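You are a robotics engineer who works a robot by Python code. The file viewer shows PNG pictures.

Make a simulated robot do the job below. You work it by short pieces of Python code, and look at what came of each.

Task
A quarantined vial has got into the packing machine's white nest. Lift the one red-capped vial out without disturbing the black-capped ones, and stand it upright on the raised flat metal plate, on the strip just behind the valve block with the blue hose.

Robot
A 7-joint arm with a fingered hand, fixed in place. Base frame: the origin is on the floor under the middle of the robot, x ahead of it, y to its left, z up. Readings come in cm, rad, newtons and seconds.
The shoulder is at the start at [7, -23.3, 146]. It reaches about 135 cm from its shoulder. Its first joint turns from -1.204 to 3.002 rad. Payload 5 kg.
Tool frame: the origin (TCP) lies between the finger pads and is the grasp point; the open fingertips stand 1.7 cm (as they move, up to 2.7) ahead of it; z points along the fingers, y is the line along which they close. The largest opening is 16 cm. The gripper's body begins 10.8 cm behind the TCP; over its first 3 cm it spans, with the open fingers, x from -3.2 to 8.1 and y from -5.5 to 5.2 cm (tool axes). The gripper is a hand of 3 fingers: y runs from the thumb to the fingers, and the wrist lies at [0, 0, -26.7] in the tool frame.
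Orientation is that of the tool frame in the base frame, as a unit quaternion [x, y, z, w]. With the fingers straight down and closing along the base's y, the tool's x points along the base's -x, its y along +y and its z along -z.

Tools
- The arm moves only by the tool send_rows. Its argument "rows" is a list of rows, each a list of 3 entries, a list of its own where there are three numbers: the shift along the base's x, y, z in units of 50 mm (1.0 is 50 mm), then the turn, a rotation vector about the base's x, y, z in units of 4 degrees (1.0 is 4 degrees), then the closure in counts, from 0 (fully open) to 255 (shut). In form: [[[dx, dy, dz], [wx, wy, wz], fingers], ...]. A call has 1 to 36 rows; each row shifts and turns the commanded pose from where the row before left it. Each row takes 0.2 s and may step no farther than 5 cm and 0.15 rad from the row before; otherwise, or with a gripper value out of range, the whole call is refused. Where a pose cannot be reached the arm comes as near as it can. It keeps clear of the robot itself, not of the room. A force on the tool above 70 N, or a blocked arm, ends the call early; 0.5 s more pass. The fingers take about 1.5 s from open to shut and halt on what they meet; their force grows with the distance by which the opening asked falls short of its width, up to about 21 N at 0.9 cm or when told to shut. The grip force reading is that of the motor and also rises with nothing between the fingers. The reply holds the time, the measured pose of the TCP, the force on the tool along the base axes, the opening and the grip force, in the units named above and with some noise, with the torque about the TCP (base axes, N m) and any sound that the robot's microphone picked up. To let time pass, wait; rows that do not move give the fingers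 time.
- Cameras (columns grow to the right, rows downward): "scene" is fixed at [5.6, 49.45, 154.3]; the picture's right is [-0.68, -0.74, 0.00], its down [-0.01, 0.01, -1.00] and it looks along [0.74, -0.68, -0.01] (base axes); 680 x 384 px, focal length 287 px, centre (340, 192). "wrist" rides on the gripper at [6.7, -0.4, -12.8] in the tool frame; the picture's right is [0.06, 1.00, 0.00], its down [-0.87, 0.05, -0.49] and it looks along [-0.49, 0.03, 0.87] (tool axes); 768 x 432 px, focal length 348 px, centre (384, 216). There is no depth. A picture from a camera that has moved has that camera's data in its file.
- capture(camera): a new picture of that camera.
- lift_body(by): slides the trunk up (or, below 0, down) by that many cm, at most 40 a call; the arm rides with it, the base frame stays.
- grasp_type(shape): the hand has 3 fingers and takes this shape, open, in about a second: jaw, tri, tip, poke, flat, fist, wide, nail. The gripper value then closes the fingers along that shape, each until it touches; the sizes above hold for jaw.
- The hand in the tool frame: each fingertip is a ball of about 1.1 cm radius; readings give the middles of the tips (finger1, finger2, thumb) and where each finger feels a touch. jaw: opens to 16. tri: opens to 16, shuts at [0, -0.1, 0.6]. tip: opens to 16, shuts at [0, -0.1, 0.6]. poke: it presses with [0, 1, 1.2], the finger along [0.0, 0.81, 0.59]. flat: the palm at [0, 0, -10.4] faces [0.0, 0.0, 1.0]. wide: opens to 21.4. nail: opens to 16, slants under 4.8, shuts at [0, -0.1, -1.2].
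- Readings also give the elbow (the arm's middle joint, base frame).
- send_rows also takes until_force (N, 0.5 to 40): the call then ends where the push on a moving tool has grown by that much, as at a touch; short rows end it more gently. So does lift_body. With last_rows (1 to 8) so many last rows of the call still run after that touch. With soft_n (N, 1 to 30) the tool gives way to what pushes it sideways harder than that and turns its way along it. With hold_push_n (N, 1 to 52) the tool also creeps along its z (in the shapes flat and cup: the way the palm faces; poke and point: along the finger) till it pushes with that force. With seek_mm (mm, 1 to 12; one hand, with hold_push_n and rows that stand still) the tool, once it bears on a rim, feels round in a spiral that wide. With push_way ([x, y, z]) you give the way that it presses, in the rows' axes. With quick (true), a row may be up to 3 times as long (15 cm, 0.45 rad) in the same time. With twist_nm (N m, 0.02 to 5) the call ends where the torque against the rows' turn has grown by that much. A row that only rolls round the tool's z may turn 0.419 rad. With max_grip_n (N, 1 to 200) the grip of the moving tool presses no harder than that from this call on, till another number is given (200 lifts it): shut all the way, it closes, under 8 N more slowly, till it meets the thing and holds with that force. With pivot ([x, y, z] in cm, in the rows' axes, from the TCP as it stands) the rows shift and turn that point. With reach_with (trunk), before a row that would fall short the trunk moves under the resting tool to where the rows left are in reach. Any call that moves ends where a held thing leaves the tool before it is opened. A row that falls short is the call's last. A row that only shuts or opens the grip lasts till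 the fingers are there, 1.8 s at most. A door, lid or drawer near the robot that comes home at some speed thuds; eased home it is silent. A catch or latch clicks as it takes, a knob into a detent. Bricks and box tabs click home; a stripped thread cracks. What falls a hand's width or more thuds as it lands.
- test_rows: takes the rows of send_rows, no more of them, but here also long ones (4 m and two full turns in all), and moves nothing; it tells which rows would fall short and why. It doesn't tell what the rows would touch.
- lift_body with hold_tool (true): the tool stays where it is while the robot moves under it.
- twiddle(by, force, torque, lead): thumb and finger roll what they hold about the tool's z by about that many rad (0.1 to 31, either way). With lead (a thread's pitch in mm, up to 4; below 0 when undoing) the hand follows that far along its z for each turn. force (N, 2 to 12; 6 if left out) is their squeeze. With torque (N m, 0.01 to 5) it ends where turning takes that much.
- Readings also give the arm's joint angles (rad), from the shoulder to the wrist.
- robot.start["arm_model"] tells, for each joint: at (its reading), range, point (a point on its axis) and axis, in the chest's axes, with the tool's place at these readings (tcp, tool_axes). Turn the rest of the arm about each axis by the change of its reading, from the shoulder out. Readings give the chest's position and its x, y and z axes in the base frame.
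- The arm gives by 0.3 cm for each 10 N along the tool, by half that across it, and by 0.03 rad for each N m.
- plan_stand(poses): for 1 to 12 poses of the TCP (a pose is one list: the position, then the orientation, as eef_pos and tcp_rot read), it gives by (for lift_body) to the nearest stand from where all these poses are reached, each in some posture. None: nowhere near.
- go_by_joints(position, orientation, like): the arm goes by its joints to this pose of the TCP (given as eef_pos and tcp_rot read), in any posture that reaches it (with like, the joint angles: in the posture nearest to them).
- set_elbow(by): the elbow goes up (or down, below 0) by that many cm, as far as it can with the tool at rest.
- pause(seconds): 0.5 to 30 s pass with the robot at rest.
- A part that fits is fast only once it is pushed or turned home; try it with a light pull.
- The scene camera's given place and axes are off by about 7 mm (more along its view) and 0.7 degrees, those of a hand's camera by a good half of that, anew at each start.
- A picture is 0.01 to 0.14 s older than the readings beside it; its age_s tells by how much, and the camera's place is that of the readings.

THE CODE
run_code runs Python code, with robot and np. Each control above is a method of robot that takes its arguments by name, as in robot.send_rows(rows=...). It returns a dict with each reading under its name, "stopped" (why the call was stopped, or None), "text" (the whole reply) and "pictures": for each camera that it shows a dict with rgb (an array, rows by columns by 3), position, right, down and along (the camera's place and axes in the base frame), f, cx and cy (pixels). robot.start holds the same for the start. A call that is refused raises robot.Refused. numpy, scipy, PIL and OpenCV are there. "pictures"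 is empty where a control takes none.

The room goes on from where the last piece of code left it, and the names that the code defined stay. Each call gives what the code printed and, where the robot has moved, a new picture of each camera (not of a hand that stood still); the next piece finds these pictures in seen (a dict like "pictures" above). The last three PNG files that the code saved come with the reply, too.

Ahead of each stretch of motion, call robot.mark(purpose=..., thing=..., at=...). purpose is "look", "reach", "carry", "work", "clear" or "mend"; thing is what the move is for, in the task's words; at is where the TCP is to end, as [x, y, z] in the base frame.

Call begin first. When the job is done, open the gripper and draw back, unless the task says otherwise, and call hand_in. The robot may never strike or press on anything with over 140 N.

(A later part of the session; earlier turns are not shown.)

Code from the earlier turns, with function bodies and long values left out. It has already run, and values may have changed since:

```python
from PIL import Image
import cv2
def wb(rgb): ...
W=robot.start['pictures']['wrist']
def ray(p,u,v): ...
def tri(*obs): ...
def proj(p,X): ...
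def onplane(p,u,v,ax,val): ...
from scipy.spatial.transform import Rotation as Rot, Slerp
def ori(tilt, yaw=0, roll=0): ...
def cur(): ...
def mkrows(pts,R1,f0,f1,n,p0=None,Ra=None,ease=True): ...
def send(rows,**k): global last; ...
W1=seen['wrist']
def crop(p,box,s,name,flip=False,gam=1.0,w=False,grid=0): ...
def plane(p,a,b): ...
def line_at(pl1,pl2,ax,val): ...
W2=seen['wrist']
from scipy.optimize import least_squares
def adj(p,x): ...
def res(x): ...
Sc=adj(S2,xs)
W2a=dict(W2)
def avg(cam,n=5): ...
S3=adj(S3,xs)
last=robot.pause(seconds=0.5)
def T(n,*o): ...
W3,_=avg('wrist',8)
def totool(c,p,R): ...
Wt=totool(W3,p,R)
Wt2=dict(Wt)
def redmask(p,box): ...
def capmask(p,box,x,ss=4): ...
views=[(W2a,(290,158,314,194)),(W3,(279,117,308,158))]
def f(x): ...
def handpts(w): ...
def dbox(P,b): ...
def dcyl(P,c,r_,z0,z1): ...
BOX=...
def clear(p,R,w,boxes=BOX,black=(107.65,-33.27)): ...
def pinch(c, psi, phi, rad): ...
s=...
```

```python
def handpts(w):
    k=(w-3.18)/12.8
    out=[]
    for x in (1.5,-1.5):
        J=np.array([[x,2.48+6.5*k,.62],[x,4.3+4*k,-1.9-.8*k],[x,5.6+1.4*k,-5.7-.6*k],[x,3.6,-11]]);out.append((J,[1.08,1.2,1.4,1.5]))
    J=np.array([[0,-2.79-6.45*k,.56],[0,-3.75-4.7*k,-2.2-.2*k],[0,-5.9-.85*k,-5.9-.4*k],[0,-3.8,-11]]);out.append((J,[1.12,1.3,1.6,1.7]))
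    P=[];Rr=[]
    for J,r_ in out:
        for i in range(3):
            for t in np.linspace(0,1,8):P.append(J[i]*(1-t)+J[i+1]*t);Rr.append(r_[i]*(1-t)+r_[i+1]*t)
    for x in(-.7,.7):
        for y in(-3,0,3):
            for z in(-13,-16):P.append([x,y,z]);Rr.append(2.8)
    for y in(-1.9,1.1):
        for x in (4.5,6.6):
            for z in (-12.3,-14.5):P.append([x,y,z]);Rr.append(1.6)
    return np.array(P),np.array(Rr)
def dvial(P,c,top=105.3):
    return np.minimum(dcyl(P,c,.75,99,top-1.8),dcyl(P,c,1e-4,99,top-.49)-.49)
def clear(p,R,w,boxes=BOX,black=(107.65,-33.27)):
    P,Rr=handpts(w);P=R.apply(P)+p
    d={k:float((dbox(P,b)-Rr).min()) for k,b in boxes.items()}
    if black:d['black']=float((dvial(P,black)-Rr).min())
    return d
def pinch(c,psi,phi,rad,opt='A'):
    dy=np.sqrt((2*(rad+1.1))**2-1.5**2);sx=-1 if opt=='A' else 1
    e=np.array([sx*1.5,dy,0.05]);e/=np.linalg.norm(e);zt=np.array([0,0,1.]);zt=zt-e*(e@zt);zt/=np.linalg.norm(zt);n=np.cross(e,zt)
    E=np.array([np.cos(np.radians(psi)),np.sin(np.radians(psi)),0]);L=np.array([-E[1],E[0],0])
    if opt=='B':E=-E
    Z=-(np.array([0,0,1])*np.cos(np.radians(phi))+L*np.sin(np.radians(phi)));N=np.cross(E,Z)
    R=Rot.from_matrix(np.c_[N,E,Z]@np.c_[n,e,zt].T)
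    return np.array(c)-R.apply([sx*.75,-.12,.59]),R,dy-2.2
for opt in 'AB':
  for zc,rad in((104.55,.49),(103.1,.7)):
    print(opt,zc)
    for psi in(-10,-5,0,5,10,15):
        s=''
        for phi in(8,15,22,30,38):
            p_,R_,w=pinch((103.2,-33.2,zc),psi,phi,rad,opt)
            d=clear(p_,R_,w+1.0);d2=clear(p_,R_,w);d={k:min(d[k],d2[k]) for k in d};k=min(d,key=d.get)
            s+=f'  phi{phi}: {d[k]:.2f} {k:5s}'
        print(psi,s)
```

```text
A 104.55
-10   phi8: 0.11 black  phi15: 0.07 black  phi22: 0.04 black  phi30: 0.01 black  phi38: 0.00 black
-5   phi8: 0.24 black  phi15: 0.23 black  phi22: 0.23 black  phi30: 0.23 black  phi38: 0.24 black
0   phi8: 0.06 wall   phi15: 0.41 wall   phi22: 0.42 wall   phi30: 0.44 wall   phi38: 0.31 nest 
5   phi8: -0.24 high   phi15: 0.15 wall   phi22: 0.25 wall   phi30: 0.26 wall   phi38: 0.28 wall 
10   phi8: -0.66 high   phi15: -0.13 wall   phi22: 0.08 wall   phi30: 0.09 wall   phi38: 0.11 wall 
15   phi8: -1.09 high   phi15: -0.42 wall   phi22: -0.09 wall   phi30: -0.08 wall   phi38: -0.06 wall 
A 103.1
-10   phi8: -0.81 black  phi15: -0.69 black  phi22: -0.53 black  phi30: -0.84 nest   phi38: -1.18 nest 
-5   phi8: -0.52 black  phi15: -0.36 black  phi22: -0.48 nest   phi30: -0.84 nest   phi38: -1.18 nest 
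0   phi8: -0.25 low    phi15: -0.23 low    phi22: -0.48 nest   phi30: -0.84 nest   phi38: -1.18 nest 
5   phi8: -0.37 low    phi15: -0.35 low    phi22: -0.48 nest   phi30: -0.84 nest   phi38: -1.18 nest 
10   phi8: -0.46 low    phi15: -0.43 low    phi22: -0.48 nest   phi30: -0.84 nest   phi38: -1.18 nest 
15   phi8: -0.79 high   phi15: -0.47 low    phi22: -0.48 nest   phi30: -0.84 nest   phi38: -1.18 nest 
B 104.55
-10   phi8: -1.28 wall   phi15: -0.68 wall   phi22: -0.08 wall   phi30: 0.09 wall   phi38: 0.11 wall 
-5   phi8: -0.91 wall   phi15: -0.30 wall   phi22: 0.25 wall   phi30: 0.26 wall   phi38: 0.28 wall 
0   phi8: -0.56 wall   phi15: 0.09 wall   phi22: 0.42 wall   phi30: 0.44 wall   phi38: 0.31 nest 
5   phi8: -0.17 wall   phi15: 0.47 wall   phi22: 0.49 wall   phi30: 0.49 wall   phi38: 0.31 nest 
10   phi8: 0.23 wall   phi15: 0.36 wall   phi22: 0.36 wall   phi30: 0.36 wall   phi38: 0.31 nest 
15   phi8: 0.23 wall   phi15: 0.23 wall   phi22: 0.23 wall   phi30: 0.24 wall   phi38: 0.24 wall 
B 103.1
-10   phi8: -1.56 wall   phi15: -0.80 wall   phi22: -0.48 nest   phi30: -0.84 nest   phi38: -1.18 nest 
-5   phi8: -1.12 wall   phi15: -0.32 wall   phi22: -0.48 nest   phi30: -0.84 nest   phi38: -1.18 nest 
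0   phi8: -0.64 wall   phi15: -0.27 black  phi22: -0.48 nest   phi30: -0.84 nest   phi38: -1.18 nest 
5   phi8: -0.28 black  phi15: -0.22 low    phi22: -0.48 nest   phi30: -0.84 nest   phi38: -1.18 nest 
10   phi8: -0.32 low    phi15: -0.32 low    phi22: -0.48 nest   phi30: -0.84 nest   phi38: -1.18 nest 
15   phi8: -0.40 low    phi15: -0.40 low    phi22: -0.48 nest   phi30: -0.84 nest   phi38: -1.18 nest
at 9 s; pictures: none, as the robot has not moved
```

```python
PB=dict(bracket=(99.0,100.7,-11.2,0.4,90,109.3),valve=(96,99.5,-15,0,98,109),conv=(114.6,125,-40,12,90,97.5),rail=(115.2,119,-40,12,99,100.9),holders=(118.5,124,-18,10,99,107.5),dog=(117,124,-15,0,100,103),sensor=(111.5,115,-23.2,-20.2,94,100.7),railvial=(115.7,117.6,-22,-20.2,100,106.8),plate=(90,115,-15,12,90,94.6),side=(86,150,11.5,16,90,160))
for psi in(45,60,75,90,105,120,135,150):
    p_,R_,w=pinch((111.4,-7,99.9),psi,18,.49)
    d=clear(p_,R_,w,PB,None);d2=clear(p_,R_,3.0,PB,None);d={k:round(min(d[k],d2[k]),1) for k in d}
    st=robot.plan_stand(poses=[list(p_)+list(R_.as_quat())])
    print(psi,sorted(d.items(),key=lambda a:a[1])[:3],st['text'])
pg,Rg,wg=pinch((103.2,-33.2,104.55),0,18,.49)
print(pg,Rg.as_matrix().round(2),wg)
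pre=pg-5*Rg.as_matrix()[:,2]
rows=mkrows([pre],Rg,205,229,14)
print(pre,robot.test_rows(rows=rows)['text'])
p,R=cur()
for r_ in rows:
    p=p+np.array(r_[0])*5;R=Rot.from_rotvec(np.radians(np.array(r_[1])*4))*R
    d=clear(p,R,3.2,{**BOX,**PB});k=min(d,key=d.get);print(p.round(1),k,round(d[k],2),(p-36*R.as_matrix()[:,2]).round(0))
```

```text
45 [('bracket', -0.5), ('valve', 0.5), ('rail', 1.2)] by: -10.0
60 [('bracket', -0.9), ('valve', 0.0), ('rail', 1.9)] by: -10.0
75 [('bracket', -1.0), ('valve', -0.3), ('rail', 2.3)] by: -10.0
90 [('bracket', -1.0), ('valve', -0.1), ('rail', 2.1)] by: -10.0
105 [('bracket', 0.0), ('valve', 0.8), ('rail', 1.5)] by: -10.0
120 [('rail', 0.8), ('bracket', 1.8), ('conv', 1.8)] by: -10.0
135 [('rail', 0.3), ('dog', 1.4), ('conv', 1.6)] by: -10.0
150 [('rail', -0.1), ('holders', 0.7), ('dog', 0.8)] by: -10.0
[102.94279269 -32.33612099 104.88549582] [[-0.47  0.88  0.02]
 [ 0.84  0.45 -0.31]
 [-0.28 -0.13 -0.95]] 0.6039971469315013
[102.86418605 -30.79122697 109.64019071] every row is in reach
fingertips at the last pose, as now bent (base frame): [[104.5, -28.6, 108.3], [105.9, -31.1, 109.2], [100.5, -32.2, 109.6]]
[ 96.3 -26.  116.6] high 7.58 [ 84. -25. 151.]
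[ 96.6 -26.3 116.3] high 7.13 [ 85. -25. 150.]
[ 97.1 -26.6 115.8] high 6.57 [ 86. -24. 150.]
[ 97.6 -27.  115.2] high 5.94 [ 87. -23. 149.]
[ 98.2 -27.4 114.6] high 5.28 [ 88. -22. 149.]
[ 98.8 -27.9 113.9] high 4.63 [ 90. -22. 148.]
[ 99.4 -28.3 113.3] high 4.03 [ 92. -21. 148.]
[100.1 -28.8 112.6] high 3.53 [ 93. -20. 147.]
[100.7 -29.2 111.9] high 3.16 [ 95. -20. 146.]
[101.3 -29.7 111.3] wall 2.64 [ 97. -20. 146.]
[101.8 -30.  110.7] wall 2.18 [ 99. -20. 145.]
[102.3 -30.4 110.3] wall 1.87 [100. -20. 145.]
[102.6 -30.6 109.9] wall 1.68 [101. -20. 144.]
[102.9 -30.8 109.6] wall 1.6 [102. -20. 144.]
at 9 s; pictures: scene, wrist
```

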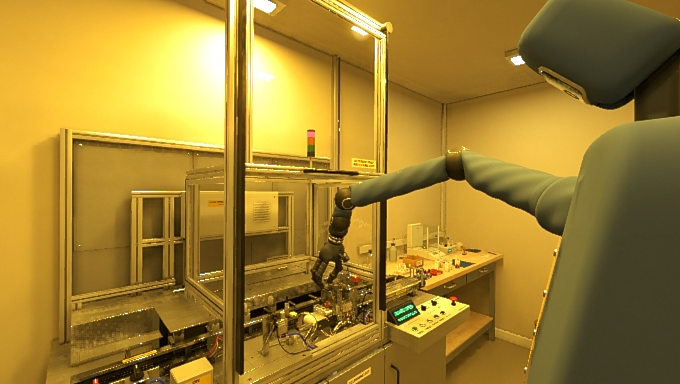

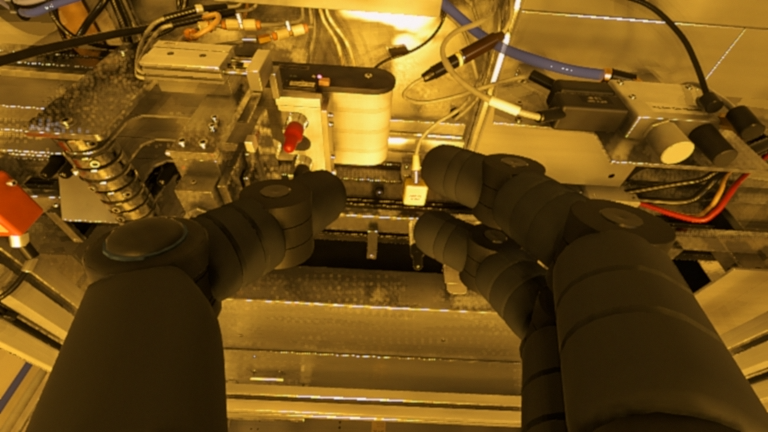

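```python
am=robot.start['arm_model'];AT=np.array(am['at']);PT=np.array(am['point']);AX=np.array(am['axis']);RG=np.array(am['range'])
def fk(q,chest):
    Rr=np.eye(3);t=np.zeros(3);pts=[]
    for i in range(7):
        pts.append(Rr@PT[i]+t)
        Ri=Rot.from_rotvec(AX[i]/np.linalg.norm(AX[i])*(q[i]-AT[i])).as_matrix()
        t=t+Rr@(PT[i]-Ri@PT[i]);Rr=Rr@Ri
    C=np.array(last['chest axes']).T
    return C@(Rr@am['tcp']+t)+chest,Rot.from_matrix(C@Rr@np.array(am['tool_axes']).T),np.array([C@x+chest for x in pts])
q=np.array(last['joint angles']);ch=np.array(last['chest position'])
print(fk(q,ch)[0].round(1),fk(q,ch)[2].round(1))
def ik(p,R,q0,chest):
    def f(q):
        a,b,_=fk(q,chest);return np.r_[a-p,30*(b*R.inv()).as_rotvec(),.3*(q-q0)]
    s=least_squares(f,np.clip(q0,RG[:,0]+.01,RG[:,1]-.01),bounds=(RG[:,0],RG[:,1]));return s.x,np.linalg.norm(s.fun[:6])
pp,Rp,_=pinch((111.4,-7,99.9),118,18,.49)
for dz in(0,-7,-10):
    qq=q;c=ch+[0,0,dz]
    for n,(a,b) in dict(pre=(pre,Rg),grasp=(pg,Rg),up=(pg+[0,3,10],Rg),over=(pp+[0,0,12],Rp),place=(pp,Rp)).items():
        qq,e=ik(a,b,qq,c);P=fk(qq,c)[2];t=(86-P[3,0])/(P[4,0]-P[3,0])
        print(dz,n,qq.round(2),round(e,2),'elb',P[3].round(0),'wr',P[4].round(0),'at door',(P[3]+t*(P[4]-P[3])).round(0))
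crop(S3,(235,150,395,215),9,'a.png',gam=0.8,grid=10)
for x in(84,87,90):print([onplane(S3,u,v,0,x) for u,v in [(250,169),(300,175),(380,179),(330,173),(300,182)]])
```

```text
[ 95.6 -25.6 117.6] [[  7.1 -14.8 146. ]
 [  7.1 -23.6 145.9]
 [ 19.9 -32.8 151.8]
 [ 52.2 -51.8 164.3]
 [ 82.7 -25.1 151.3]
 [ 86.4 -25.5 142.6]
 [ 88.3 -25.5 137.5]]
0 pre [ 1.74  0.21 -2.22  0.79 -1.4   0.28  1.63] 0.01 elb [ 62. -32. 153.] wr [101. -18. 143.] at door [ 86. -23. 147.]
0 grasp [ 1.69  0.21 -2.24  0.76 -1.36  0.26  1.62] 0.0 elb [ 62. -33. 150.] wr [101. -19. 138.] at door [ 86. -25. 143.]
0 up [ 1.79  0.19 -2.22  0.78 -1.46  0.3   1.61] 0.0 elb [ 62. -31. 156.] wr [101. -16. 148.] at door [ 86. -22. 151.]
0 over [ 1.88  0.12 -2.47  0.97 -0.62  0.56  0.16] 0.01 elb [ 61. -28. 160.] wr [ 97. -11. 144.] at door [ 86. -16. 149.]
0 place [ 1.73  0.1  -2.49  0.9  -0.56  0.49  0.16] 0.0 elb [ 63. -27. 152.] wr [ 98. -11. 133.] at door [ 86. -17. 139.]
-7 pre [ 1.82  0.2  -2.23  0.79 -1.46  0.32  1.59] 0.01 elb [ 62. -32. 150.] wr [101. -17. 143.] at door [ 86. -23. 146.]
-7 grasp [ 1.77  0.22 -2.24  0.79 -1.41  0.29  1.61] 0.0 elb [ 62. -33. 148.] wr [101. -19. 138.] at door [ 86. -24. 142.]
-7 up [ 1.89  0.16 -2.32  0.78 -1.47  0.43  1.59] 0.0 elb [ 61. -30. 154.] wr [100. -15. 147.] at door [ 86. -21. 150.]
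-7 over [ 1.97  0.11 -2.51  0.99 -0.61  0.64  0.2 ] 0.0 elb [ 60. -28. 158.] wr [ 97. -11. 144.] at door [ 86. -16. 148.]
-7 place [ 1.83  0.1  -2.52  0.96 -0.55  0.54  0.2 ] 0.0 elb [ 62. -27. 150.] wr [ 97. -11. 132.] at door [ 86. -16. 138.]
-10 pre [ 1.86  0.19 -2.28  0.79 -1.47  0.37  1.58] 0.01 elb [ 61. -31. 149.] wr [101. -17. 142.] at door [ 86. -22. 145.]
-10 grasp [ 1.81  0.21 -2.28  0.8  -1.42  0.34  1.6 ] 0.0 elb [ 62. -33. 147.] wr [101. -19. 138.] at door [ 86. -24. 141.]
-10 up [ 1.93  0.14 -2.38  0.78 -1.47  0.5   1.57] 0.0 elb [ 61. -29. 153.] wr [100. -15. 147.] at door [ 86. -20. 149.]
-10 over [ 2.    0.1  -2.53  0.99 -0.6   0.68  0.21] 0.0 elb [ 59. -27. 157.] wr [ 96. -11. 143.] at door [ 86. -15. 147.]
-10 place [ 1.87  0.1  -2.54  0.98 -0.54  0.57  0.22] 0.0 elb [ 62. -27. 150.] wr [ 97. -11. 132.] at door [ 86. -16. 138.]
[array([ 84.  ,  12.4 , 160.02]), array([ 84.  ,  -4.73, 159.01]), array([ 84.  , -45.3 , 158.97]), array([ 84.  , -17.55, 160.24]), array([ 84.  ,  -4.75, 156.74])]
[array([ 87.  ,  10.98, 160.24]), array([ 87.  ,  -6.81, 159.19]), array([ 87.  , -48.96, 159.14]), array([ 87.  , -20.14, 160.46]), array([ 87.  ,  -6.83, 156.83])]
[array([ 90.  ,   9.57, 160.45]), array([ 90.  ,  -8.89, 159.36]), array([ 90.  , -52.63, 159.32]), array([ 90.  , -22.72, 160.69]), array([ 90.  ,  -8.92, 156.92])]
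at 9 s; pictures: a.png
```

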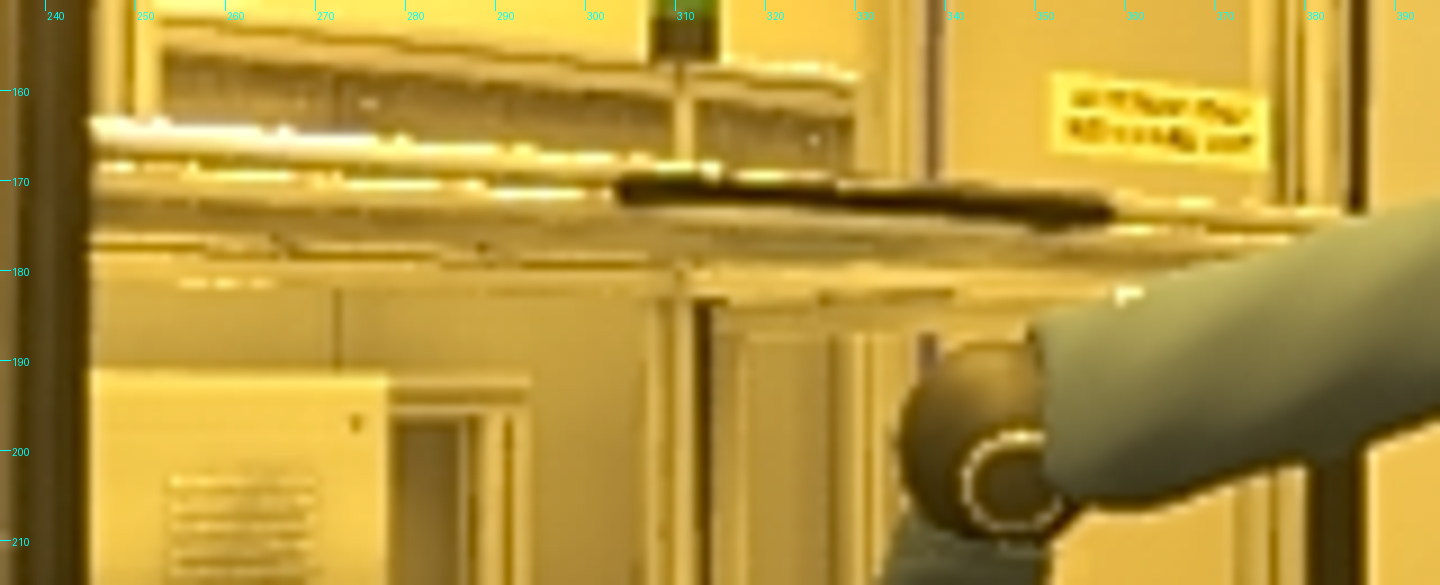

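```python
rows=mkrows([pre],Rg,215,229,14)
robot.mark(purpose='reach',thing='red-capped vial',at=pre.round(1).tolist())
r=send(rows)
```

```text
time: 12.1
eef_pos: [103.16, -30.74, 109.77]
tcp_rot: [0.505, 0.849, -0.13, 0.089]
ft_force: [-0.5, 0.5, 0.7]
wrist_torque: [0.03, 0.0, -0.01]
gripper_width: 1.64
finger_force: 0.1
shape: tip
fingertips: [[1.41, 1.92, 0.58], [-1.44, 1.92, 0.58], [0.09, -2.03, 0.48]]
joint angles: [1.759, 0.225, -2.211, 0.834, -1.405, 0.255, 1.648]
elbow: [61.74, -32.98, 154.05]
joints allow a turn about the tool's z of: [1.396, -4.712]
trunk travel left (down, up): [-85.0, 9.0]
chest position: [0.91, -0.39, 145.74]
chest axes: [[1.0, 0.0, -0.0062], [0.0, 1.0, 0.0028], [0.0062, -0.0028, 1.0]]
at 12 s; pictures: scene, wrist
```

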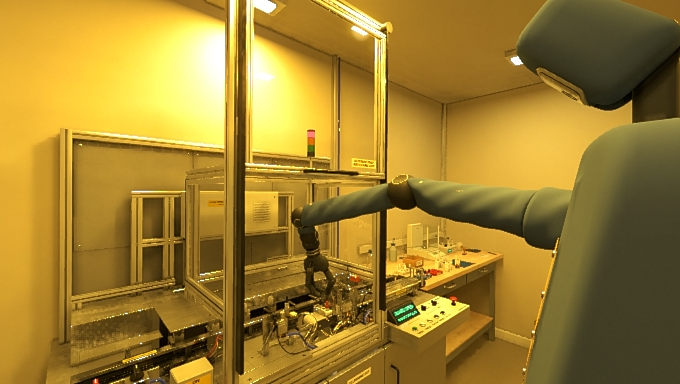

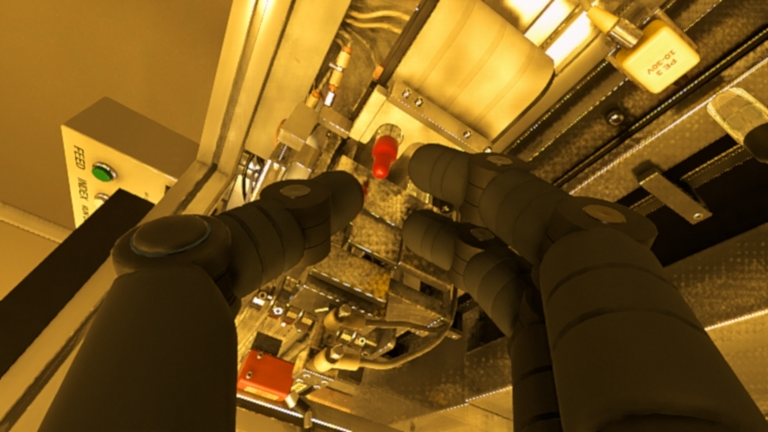

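```python
W4,_=avg('wrist',8)
print({a:b for a,b in W4.items() if a!='rgb'})
crop(W4,(290,70,470,310),5.5,'a.png',flip=True,gam=0.7,grid=10)
crop(W4,(355,110,415,195),14,'b.png',flip=True,gam=0.9,grid=5)
views=[(W2a,(290,158,314,194)),(W3,(279,117,308,158)),(W4,(368,132,402,183))]
s=least_squares(f,[103.2,-33.2,105.3,.48,.7,1.7,1.2],x_scale=.1);print(s.x.round(2),s.cost)
views=views[1:]
s=least_squares(f,s.x,x_scale=.1);print(s.x.round(2),s.cost)
views=views[1:]
s=least_squares(lambda x:f(np.r_[x,.49,.7,1.79,1.12]),s.x[:3],x_scale=.1);print(s.x.round(2),s.cost)
print(proj(W4,(103.2,-33.2,104.82)))
p,R=cur();Wt=totool(W4,p,R);print(Wt['position'],[proj(Wt,t).round(1) for t in last['fingertips']])
```

```text
{'position': array([ 99.16, -21.34, 120.14]), 'right': array([ 0.8492,  0.5064, -0.1492]), 'down': array([ 0.4499, -0.5462,  0.7065]), 'along': array([ 0.2763, -0.6672, -0.6918]), 'f': 348.3, 'cx': 384.0, 'cy': 216.0, 'age_s': 0.033}
[103.29 -33.23 105.17   0.52   0.72   1.85   1.05] 24.290442350790126
[103.3  -33.26 105.13   0.53   0.72   1.85   1.03] 16.961884718714508
[103.2  -32.96 105.53] 10.836902700035719
[378.86462273 171.13870191]
[  6.80878857  -0.5851641  -12.85281608] [array([436.8, 172.5]), array([428.3, 230.9]), array([341. , 196.8])]
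at 12 s; pictures: a.png, b.png
```

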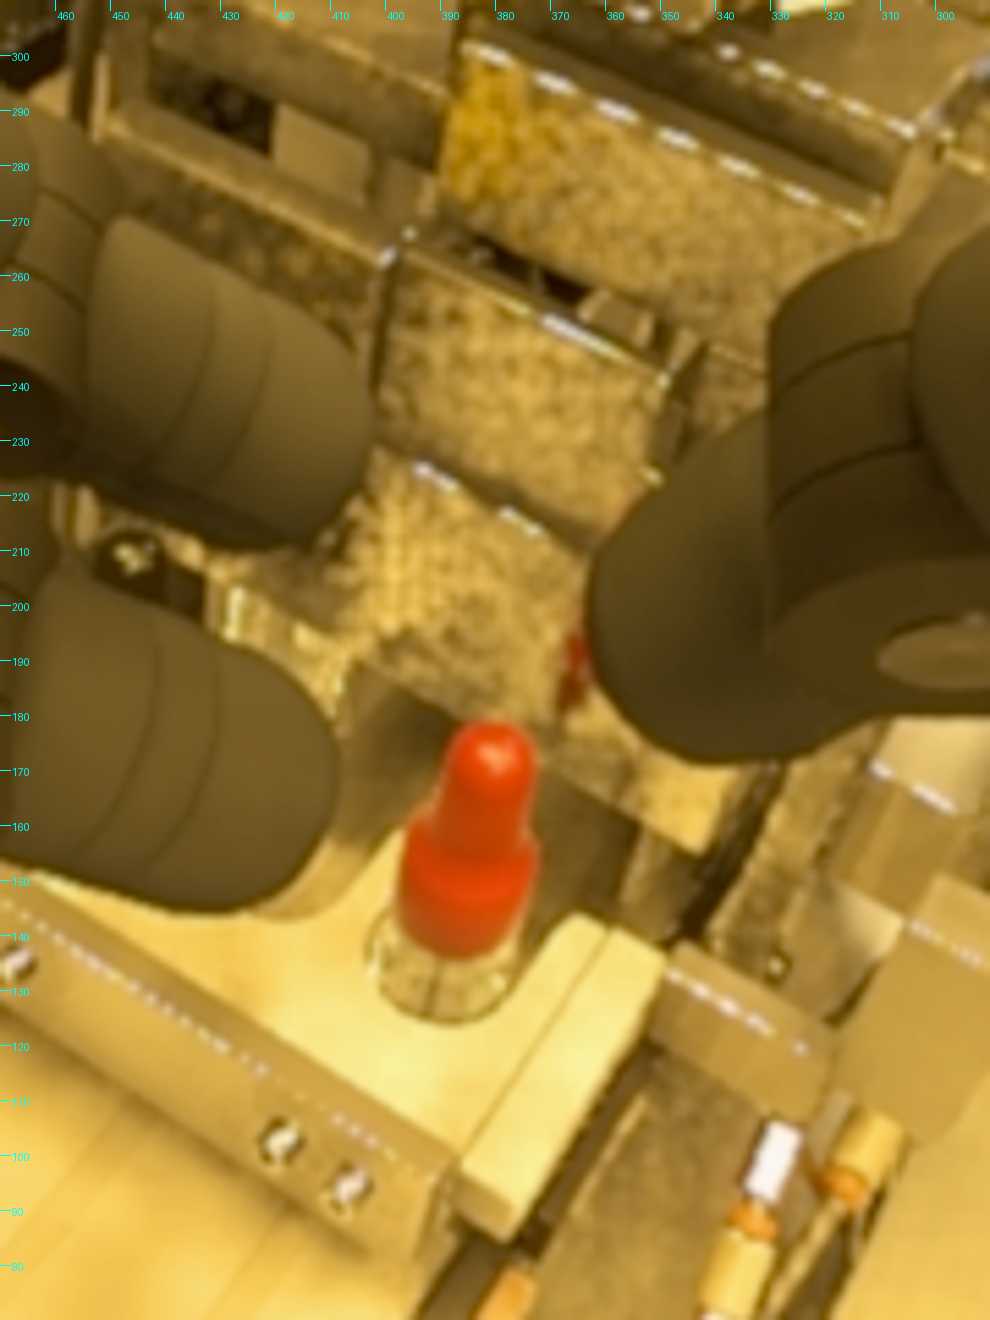

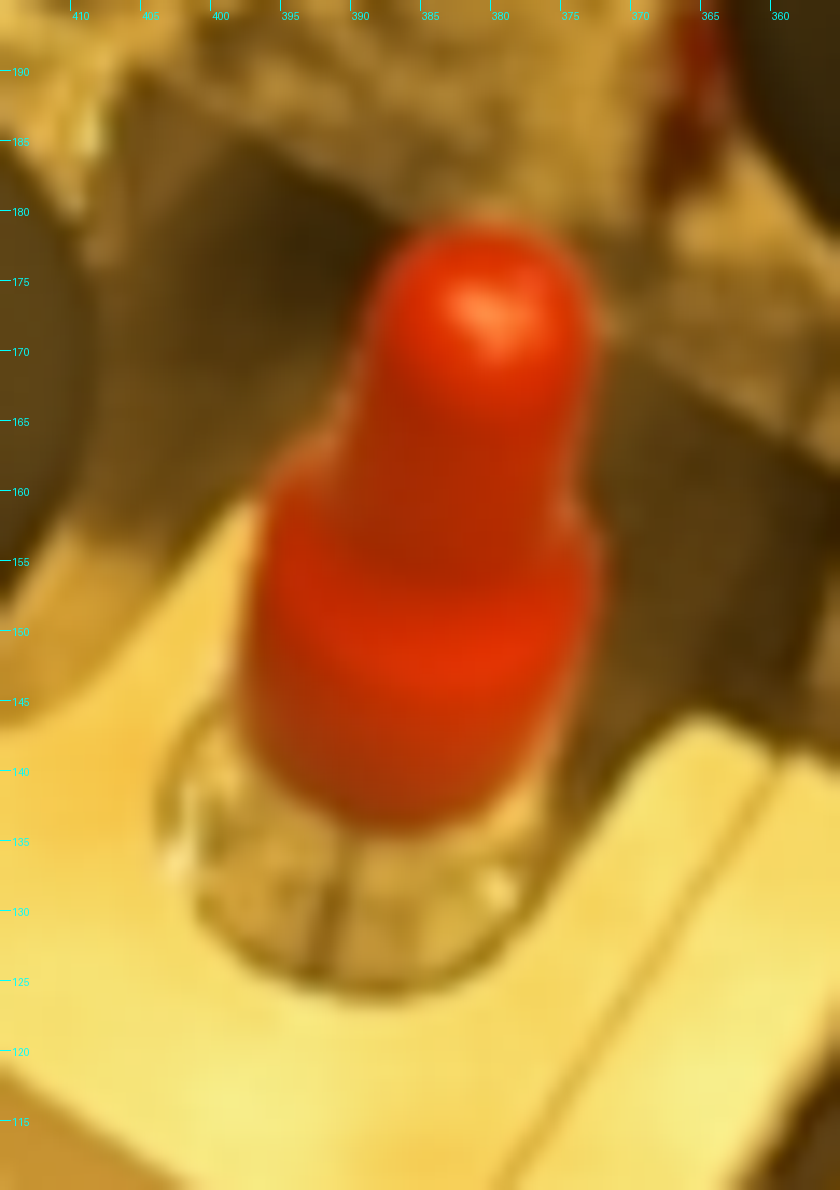

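```python
CP=np.array([6.7,-0.4,-12.8])
def toolpose(c):
    # tool pose from a picture's camera data
    Ct=np.c_[W['right'],W['down'],W['along']];Rs=Rot.from_quat(robot.start['tcp_rot']).as_matrix()
    return None
Mt=np.mean([np.c_[x['right'],x['down'],x['along']] for x in [totool(W,np.array(robot.start['eef_pos']),Rot.from_quat(robot.start['tcp_rot']))]],0)
print(Mt.round(4),totool(W,np.array(robot.start['eef_pos']),Rot.from_quat(robot.start['tcp_rot']))['position'])
cs=[robot.capture(camera='wrist')['pictures']['wrist'] for i in range(4)]
print([ (c['position'],c['along']) for c in cs])
last=robot.pause(seconds=0.5);print(last['text']);p,R=cur();c=robot.capture(camera='wrist')['pictures']['wrist'];print(totool(c,p,R)['position'])
T('hl1',(W4,349.5,241),(W3,245.3,178.7),(W2,266.7,209.5))
T('hl5',(W4,399.7,263.5),(W2,274,229.5))
T('hl2',(W4,351,224),(W3,247.3,154.7),(W2,267.7,191.7))
T('wall low',(W4,343,155),(W3,266,110),(W2,279,156))
T('hl3',(W4,311,272),(W3,223.5,187.5),(W2,251,218.5))
T('wall back',(W4,452,286),(W2,287,261))
T('low brk',(W4,324,119.5),(W3,273,74.7),(W2,286.3,129.7))
T('black top',(W4,446,209),(W2,304.3,214))
T('nest FL',(W4,377,90.5),(W3,320,99.5),(W2,321.5,145))
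T('screwB',(W4,419,102.5),(W3,331.3,124.5),(W2,330,162),(W1,203.5,186))
T('screwC',(W4,467,135),(W3,333,157.5),(W2,331.5,186),(W1,212.5,205))
crop(W4,(0,0,768,432),2,'a.png',flip=False,gam=0.7,grid=50)
```

```text
[[ 0.0607 -0.8688 -0.4913]
 [ 0.9982  0.0539  0.0281]
 [ 0.0021 -0.4921  0.8705]] [  6.63542749  -0.35457251 -12.70748915]
[(array([ 99.16, -21.34, 120.14]), array([ 0.2763, -0.6672, -0.6918])), (array([ 99.16, -21.34, 120.14]), array([ 0.2763, -0.6672, -0.6918])), (array([ 99.16, -21.34, 120.14]), array([ 0.2763, -0.6672, -0.6918])), (array([ 99.16, -21.34, 120.14]), array([ 0.2763, -0.6672, -0.6918]))]
time: 12.6
eef_pos: [103.19, -30.74, 109.77]
tcp_rot: [0.505, 0.849, -0.129, 0.089]
ft_force: [0.8, 0.2, 0.6]
mean force: [-0.19, -0.24, -0.14]
wrist_torque: [0.0, 0.02, 0.0]
gripper_width: 1.64
finger_force: 0.1
shape: tip
fingertips: [[1.41, 1.92, 0.58], [-1.44, 1.92, 0.58], [0.09, -2.03, 0.48]]
joint angles: [1.759, 0.223, -2.211, 0.829, -1.407, 0.258, 1.644]
elbow: [62.0, -32.48, 154.01]
trunk travel left (down, up): [-85.0, 9.0]
chest position: [0.91, -0.41, 145.74]
chest axes: [[1.0, 0.0001, -0.0062], [-0.0001, 1.0, 0.0029], [0.0062, -0.0029, 1.0]]
[  6.8288558   -0.537829   -12.85267164]
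hl1 [103.44 -35.68 108.35] [0.07, 0.11, 0.04]
hl5 [106.56 -35.49 108.31] [0.02, 0.02]
hl2 [103.22 -36.14 106.31] [0.34, 0.18, 0.2]
wall low [101.33 -35.21 102.71] [0.08, 0.01, 0.07]
hl3 [102.12 -36.23 110.68] [0.01, 0.06, 0.05]
wall back [109.17 -34.01 109.9 ] [0.5, 0.5]
low brk [ 99.25 -34.61 101.1 ] [0.06, 0.07, 0.09]
black top [107.81 -33.05 104.97] [0.01, 0.01]
nest FL [101.15 -31.16 100.88] [0.01, 0.06, 0.05]
screwB [103.57 -30.42 100.79] [0.04, 0.06, 0.07, 0.09]
screwC [107.25 -30.42 100.87] [0.01, 0.06, 0.05, 0.02]
at 13 s; pictures: scene, wrist, a.png
```

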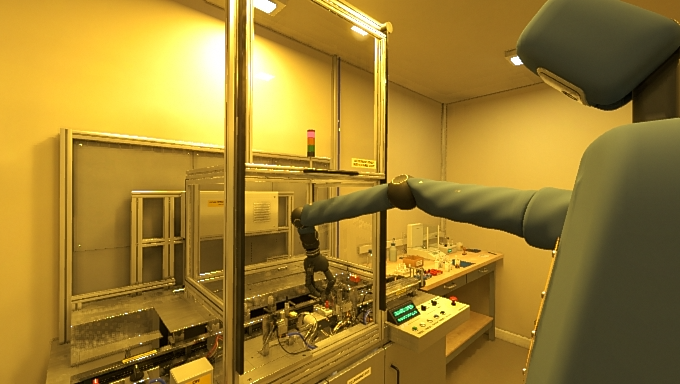

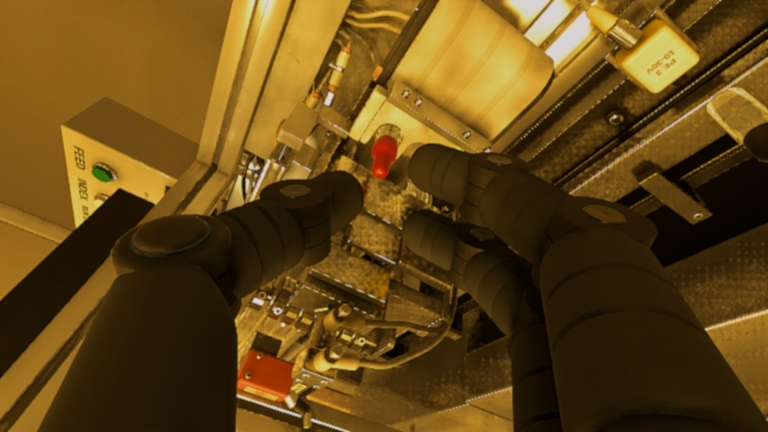

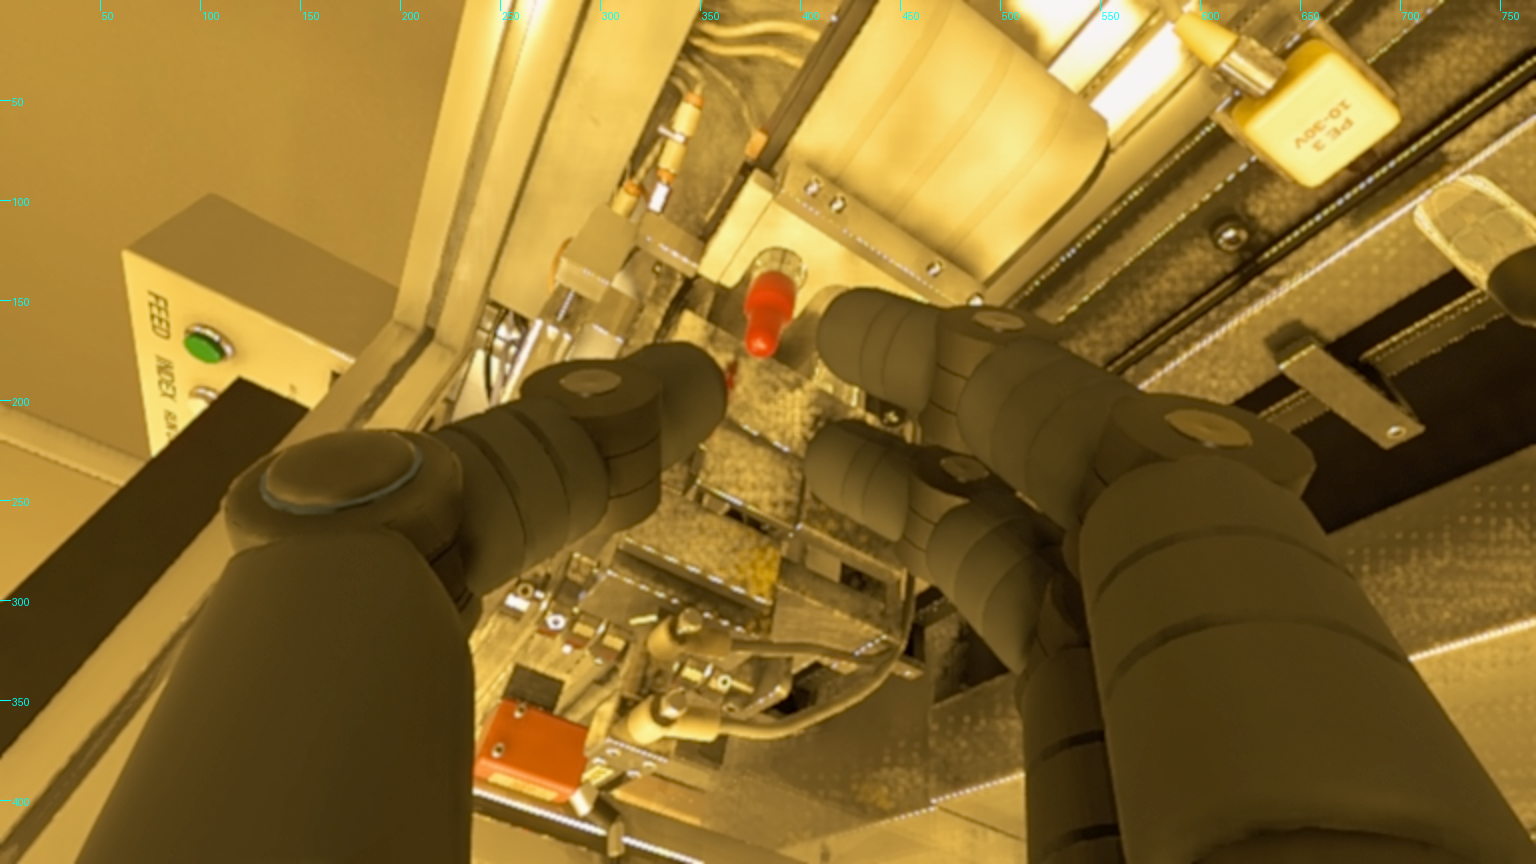

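```python
from scipy.ndimage import map_coordinates,gaussian_filter
Mn=np.array([[0.0612,0.9981,0.0],[-0.8695,0.0533,-0.491],[-0.4901,0.030,0.8712]]).T
u_,_,v_=np.linalg.svd(Mn);Mn=u_@v_
Cn=dict(position=np.array([6.7,-0.4,-12.8]),right=Mn[:,0],down=Mn[:,1],along=Mn[:,2],f=348.3,cx=384.,cy=216.)
tips_open=[[1.54,9.02,0.57],[-1.54,8.98,0.62],[-0.03,-9.25,0.48]]
tips3=[[1.5,2.47,0.63],[-1.48,2.49,0.62],[-0.05,-2.79,0.56]];tips4=last['fingertips']
def edges(pic,tip,rad,a0,a1):
    g=gaussian_filter(pic['rgb'].astype(float)[...,:2].mean(2)**0.5,0.6);c=proj(Cn,tip)
    rp=348.3*rad/((np.array(tip)-Cn['position'])@Cn['along']);out=[]
    for a in np.radians(np.arange(a0,a1,8)):
        rs=np.arange(rp*.6,rp*1.45,.2);u=c[0]+rs*np.cos(a);v=c[1]+rs*np.sin(a)
        d=np.gradient(map_coordinates(g,[v-.5,u-.5],order=3));i=d.argmax()
        if d[i]>0.12:out.append((u[i],v[i]))
    return np.array(out)
E=[]
for pic,tips,rng in[(W,robot.start['fingertips'],[(160,290),(170,270),(-110,20)]),(W1,tips_open,[(170,270),(170,270),(-110,0)]),(W3,tips3,[(150,275),(150,260),(-80,40)]),(W4,tips4,[(150,275),(150,260),(-100,20)])]:
    for t,rad,(a0,a1) in zip(tips,(1.1,1.1,1.2),rng):
        e=edges(pic,t,rad,a0,a1)
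        if len(e):E.append((pic,np.array(t),rad,e))
def camadj(c,x):
    M=np.c_[c['right'],c['down'],c['along']];q=dict(c);q['position']=c['position']+M@x[:3];M=M@Rot.from_rotvec(x[3:6]).as_matrix()
    q['right'],q['down'],q['along']=M.T;return q
def tipres(x,dr=0):
    c=camadj(Cn,x);out=[]
    for pic,t,rad,e in E:
        for u,v in e:
            o,d=ray(c,u,v);out.append(np.linalg.norm(np.cross(t-o,d))-rad-dr)
    return np.array(out)
PICS=[W,W1,W2a,W3,W4]
OBS=[{1:(203.5,186),2:(330,162),3:(331.3,124.5),4:(419,102.5)},{1:(212.5,205),2:(331.5,186),3:(333,157.5),4:(467,135)},{1:(202,181),2:(329.5,156),3:(331,116),4:(406.5,94)},
{1:(267.5,222),2:(371,210),3:(379,193),4:(615,117)},{0:(345,255),1:(509,99.5),2:(713,53)},{0:(201,244),1:(343,83.5),2:(517.5,32.5)},{1:(197,155),2:(320.5,125),3:(319.7,77)},{1:(231,154),2:(359.5,123),3:(368,76.5)},
{1:(374,217),2:(577,194),3:(677,152.5)},{1:(341,221.5),2:(535,199),3:(611,162)},{0:(310,353.5),3:(611.5,176)},{0:(307,307),1:(445,162.5)},{2:(321.5,145),3:(320,99.5),4:(377,90.5)},{1:(108,154.5),2:(234,119),3:(203,56)},{1:(88.5,153.5),2:(210,118),3:(171,54)},{2:(299.0,184.3),3:(289.6,147.5),4:(381.2,171)}]
X0=np.array([tri(*[(PICS[i],*uv) for i,uv in o.items()])[0] for o in OBS])
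def ba(z):
    x=z[:6];pv=z[7:37].reshape(5,6);X=z[37:].reshape(-1,3)
    cs=[camadj(camadj(c,x),pv[i]) for i,c in enumerate(PICS)]
    r1=np.concatenate([proj(cs[i],X[j])-uv for j,o in enumerate(OBS) for i,uv in o.items()])/0.7
    return np.r_[r1,tipres(x,z[6])/0.15,x[:3]/.3,x[3:]/.006,z[6]/.05,(pv/np.r_[[.06]*3,[.002]*3]).ravel()]
sb=least_squares(ba,np.r_[np.zeros(37),X0.ravel()],loss='soft_l1',x_scale='jac');xw=sb.x[:6]
print(sb.x[:7].round(4));print(sb.x[7:37].reshape(5,6).round(3));print(sb.x[37:].reshape(-1,3).round(2));print(sb.cost,np.std(tipres(xw,sb.x[6])),np.std(tipres(np.zeros(6))))
Ct=camadj(Cn,xw);print(Ct['position'])
im=Image.fromarray((255*(W4['rgb']/255.)**.6).astype(np.uint8)).crop((300,120,480,280)).resize((1260,1120),Image.BICUBIC)
from PIL import ImageDraw
d=ImageDraw.Draw(im)
for pic,t,rad,e in E:
    if pic is W4:
        for u,v in e:d.ellipse([(u-300)*7-2,(v-120)*7-2,(u-300)*7+2,(v-120)*7+2],fill='cyan')
        n=t-Ct['position'];n/=np.linalg.norm(n);a=np.cross(n,[0,1,0]);a/=np.linalg.norm(a);b=np.cross(n,a)
        d.line([tuple((proj(Ct,t+rad*(a*np.cos(k)+b*np.sin(k)))-[300,120])*7) for k in np.linspace(0,6.3,50)],fill='blue')
im.save('a.png')
```

```text
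[ 0.0141  0.0645  0.2571  0.0088 -0.0025 -0.0067  0.011 ]
[[ 0.002  0.003  0.003  0.     0.     0.   ]
 [ 0.001 -0.011  0.013  0.     0.    -0.001]
 [-0.011  0.013 -0.011 -0.001 -0.    -0.001]
 [ 0.014 -0.018 -0.011  0.001  0.001  0.002]
 [ 0.007  0.014  0.002 -0.001  0.     0.001]]
[[103.55 -30.52 100.55]
 [107.2  -30.51 100.63]
 [102.66 -30.5  100.57]
 [116.37 -25.7   95.76]
 [ 91.52   8.38  93.95]
 [ 90.92 -12.16  94.08]
 [100.95 -31.81  97.32]
 [100.99 -27.54  96.48]
 [ 98.29  -7.45 108.73]
 [ 99.36 -11.04 108.72]
 [112.72   2.51  94.  ]
 [102.12   2.44  93.94]
 [101.1  -31.26 100.72]
 [ 97.38 -39.   102.38]
 [ 97.38 -41.21 102.44]
 [103.3  -33.27 104.56]]
46.92826629160465 0.12734916939610297 0.15235755716719962
[  6.51874304  -0.37474515 -12.60767309]
at 13 s; pictures: a.png
```

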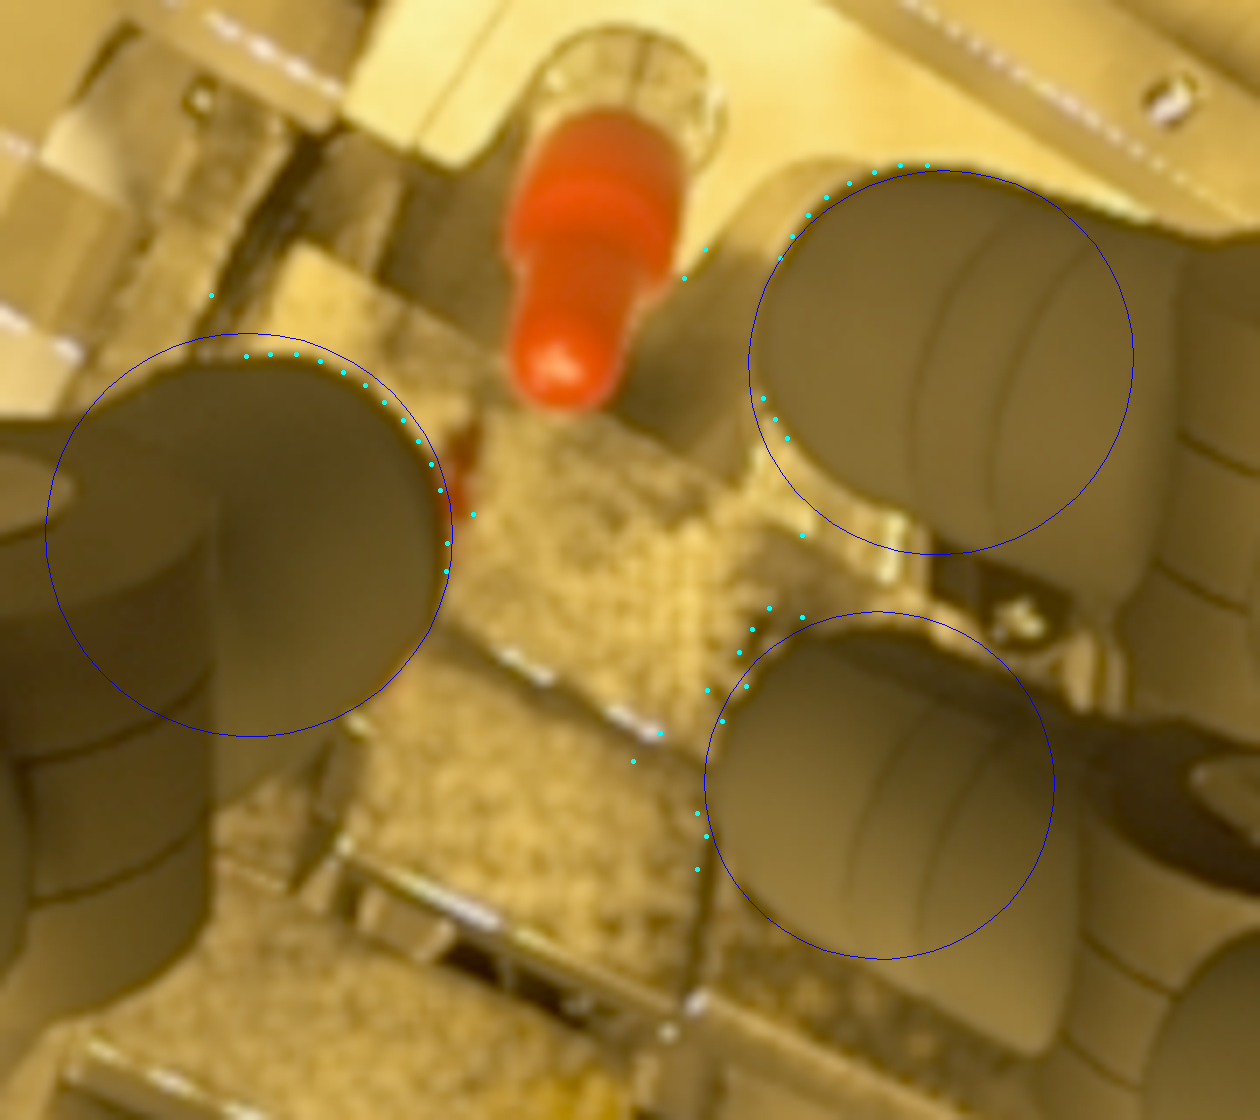

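```python
def tipres2(x,dr):
    c=camadj(Cn,x);out=[]
    for pic,t,rad,e in E:
        for u,v in e:
            o,d=ray(c,u,v);out.append(np.linalg.norm(np.cross(t-o,d))-rad-(dr[1] if rad>1.15 else dr[0]))
    return np.array(out)
keep=np.abs(tipres2(xw,[0,-.05]))<0.16
for it in range(3):
    def ba(z):
        x=z[:6];pv=z[8:38].reshape(5,6);X=z[38:].reshape(-1,3)
        cs=[camadj(camadj(c,x),pv[i]) for i,c in enumerate(PICS)]
        r1=np.concatenate([proj(cs[i],X[j])-uv for j,o in enumerate(OBS) for i,uv in o.items()])/0.7
        return np.r_[r1,tipres2(x,z[6:8])[keep]/0.12,x[:3]/.3,x[3:]/.006,z[6:8]/.15,(pv/np.r_[[.06]*3,[.002]*3]).ravel()]
    sb=least_squares(ba,np.r_[np.zeros(38),X0.ravel()],loss='soft_l1',x_scale='jac');xw=sb.x[:6]
    rr=tipres2(xw,sb.x[6:8]);keep=np.abs(rr)<0.11
    print(sb.x[:8].round(4),keep.sum(),len(keep),rr[keep].std(),sb.x[-3:].round(2))
J=sb.jac;Cv=np.linalg.inv(J.T@J);print(np.sqrt(np.diag(Cv))[[0,1,2,3,4,5,-3,-2,-1]].round(3))
print(sb.x[38:].reshape(-1,3).round(2))
pv=sb.x[8:38].reshape(5,6);PC=[camadj(camadj(c,xw),pv[i]) for i,c in enumerate(PICS)]
views=[(PC[2],(290,158,314,194)),(PC[3],(279,117,308,158)),(PC[4],(368,132,402,183))]
s=least_squares(f,[103.2,-33.2,105.3,.48,.7,1.7,1.2],x_scale=.1);print(s.x.round(2),s.cost)
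def toolof(c):
    M=np.c_[c['right'],c['down'],c['along']];Rm=Rot.from_matrix(M@Mn.T);return c['position']-Rm.apply(Cn['position']),Rm
pt,Rt=toolof(W4);print(pt,Rt.as_quat(),cur()[0],cur()[1].as_quat(),'cmd',pre,Rg.as_quat())
T('black',(PC[4],446,209),(PC[2],304.3,214))
T('wall',(PC[4],343,155),(PC[3],266,110));T('wall',(PC[4],399.7,263.5),(PC[2],274,229.5))
print([onplane(PC[2],u,v,2,94.05) for u,v in [(444.5,196),(452,167.5),(478,190.5),(494,170),(534,199)]])
```

```text
[-0.0134  0.073   0.2067  0.0088 -0.0021 -0.0063 -0.009  -0.0283] 137 163 0.04307359854399318 [103.28 -33.28 104.58]
[-0.0213  0.0799  0.1909  0.0085 -0.0017 -0.0059 -0.0247 -0.0336] 137 163 0.043309834338628665 [103.28 -33.27 104.6 ]
[-0.0213  0.0799  0.1909  0.0085 -0.0017 -0.0059 -0.0247 -0.0336] 137 163 0.043309834338628665 [103.28 -33.27 104.6 ]
[0.061 0.078 0.058 0.005 0.003 0.003 0.102 0.102 0.154]
[[103.54 -30.52 100.59]
 [107.19 -30.52 100.66]
 [102.64 -30.5  100.61]
 [116.4  -25.7   95.77]
 [ 91.48   8.39  94.05]
 [ 90.89 -12.15  94.15]
 [100.93 -31.81  97.35]
 [100.97 -27.54  96.52]
 [ 98.26  -7.45 108.81]
 [ 99.33 -11.05 108.79]
 [112.68   2.52  94.1 ]
 [102.08   2.45  94.05]
 [101.08 -31.26 100.75]
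 [ 97.37 -39.01 102.39]
 [ 97.37 -41.22 102.45]
 [103.28 -33.27 104.6 ]]
[103.24 -33.31 105.05   0.52   0.72   1.86   1.05] 22.098472702299343
[102.94577979 -30.74443672 109.8388136 ] [ 0.50461495  0.84860963 -0.13111267  0.08963773] [103.19 -30.74 109.77] [ 0.50490206  0.84883534 -0.12897498  0.08898274] cmd [102.86418605 -30.79122697 109.64019071] [ 0.50655796  0.84786115 -0.13019749  0.08705817]
black [107.77 -33.14 104.81] [0.01, 0.01]
wall [101.26 -35.27 102.56] [0.02, 0.02]
wall [106.52 -35.54 108.18] [0.02, 0.02]
[array([114.38, -14.82,  94.05]), array([108.77, -14.88,  94.05]), array([112.84, -10.17,  94.05]), array([108.75,  -9.04,  94.05]), array([113.91,  -1.39,  94.05])]
at 13 s; pictures: none, as the robot has not moved
```

```python
BOX=dict(wall=(101.1,111,-36,-35.1,101,108.5),high=(99,111,-42,-35.9,101,111.5),top=(103,110,-42,-35.7,101,115),brk=(96.7,99.3,-36,-34.5,100,105),low=(98.3,104.5,-35,-34.2,100,101.6),nest=(100.6,109.6,-35,-30.2,98,101.1))
def dvial(P,c,top=105.05):
    return np.minimum(dcyl(P,c,.75,99,top-1.8),dcyl(P,c,1e-4,99,top-.5)-.5)
VT=np.array([-.69,.03,.55])
def pinchR(psi,phi):
    e=np.array([-1.5,2.92,0.08]);e/=np.linalg.norm(e);zt=np.array([0,0,1.]);zt=zt-e*(e@zt);zt/=np.linalg.norm(zt);n=np.cross(e,zt)
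    E_=np.array([np.cos(np.radians(psi)),np.sin(np.radians(psi)),0]);L=np.array([-E_[1],E_[0],0])
    Z=-(np.array([0,0,1])*np.cos(np.radians(phi))+L*np.sin(np.radians(phi)));N=np.cross(E_,Z)
    return Rot.from_matrix(np.c_[N,E_,Z]@np.c_[n,e,zt].T)
cv_=np.array([103.26,-33.3,104.25])
for psi in(0,2,4):
    Rg=pinchR(psi,18);pg=cv_-Rg.apply(VT)
    print(psi,{k:round(v,2) for k,v in clear(pg,Rg,1.64,BOX,(107.72,-33.3)).items()})
Rg=pinchR(2,18);pg=cv_-Rg.apply(VT)
rows=mkrows([pg],Rg,229,229,10,p0=pt,Ra=Rt)
p,R=pt,Rt
for r_ in rows:
    p=p+np.array(r_[0])*5;R=Rot.from_rotvec(np.radians(np.array(r_[1])*4))*R
    P,Rr=handpts(1.64);d=clear(p,R,1.64,BOX,(107.72,-33.3));print(p.round(2),round(min(d.values()),2),'red',(dvial(R.apply(P)+p,cv_[:2])-Rr).min().round(2))
robot.mark(purpose='reach',thing='red-capped vial',at=pg.round(1).tolist())
r=send(rows,until_force=4)
```

```text
0 {'wall': 0.36, 'high': 1.15, 'top': 1.35, 'brk': 0.56, 'low': 1.63, 'nest': 1.18, 'black': 0.38}
2 {'wall': 0.28, 'high': 0.99, 'top': 1.42, 'brk': 0.51, 'low': 1.62, 'nest': 1.18, 'black': 0.46}
4 {'wall': 0.21, 'high': 0.83, 'top': 1.48, 'brk': 0.48, 'low': 1.6, 'nest': 1.18, 'black': 0.54}
[102.94 -30.84 109.56] 2.14 red 3.73
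[102.94 -31.   109.12] 1.91 red 3.3
[102.93 -31.19 108.55] 1.68 red 2.75
[102.92 -31.42 107.9 ] 1.46 red 2.15
[102.91 -31.66 107.21] 1.21 red 1.54
[102.9  -31.9  106.52] 0.97 red 0.99
[102.9  -32.13 105.87] 0.74 red 0.58
[102.89 -32.32 105.3 ] 0.54 red 0.35
[102.88 -32.48 104.86] 0.38 red 0.29
[102.88 -32.57 104.58] 0.28 red 0.28
time: 15.4
eef_pos: [103.08, -32.63, 104.48]
tcp_rot: [0.498, 0.853, -0.126, 0.092]
ft_force: [0.8, -0.4, 0.5]
wrist_torque: [0.05, 0.02, 0.03]
gripper_width: 1.64
finger_force: 0.1
shape: tip
fingertips: [[1.41, 1.92, 0.58], [-1.44, 1.92, 0.58], [0.09, -2.03, 0.48]]
joint angles: [1.703, 0.253, -2.206, 0.836, -1.346, 0.211, 1.641]
elbow: [61.65, -34.38, 150.93]
joints allow a turn about the tool's z of: [1.396, -4.712]
trunk travel left (down, up): [-85.0, 9.0]
chest position: [0.95, -0.59, 145.83]
chest axes: [[1.0, 0.0, -0.0061], [0.0, 1.0, 0.0031], [0.0061, -0.0031, 1.0]]
at 15 s; pictures: scene, wrist
```

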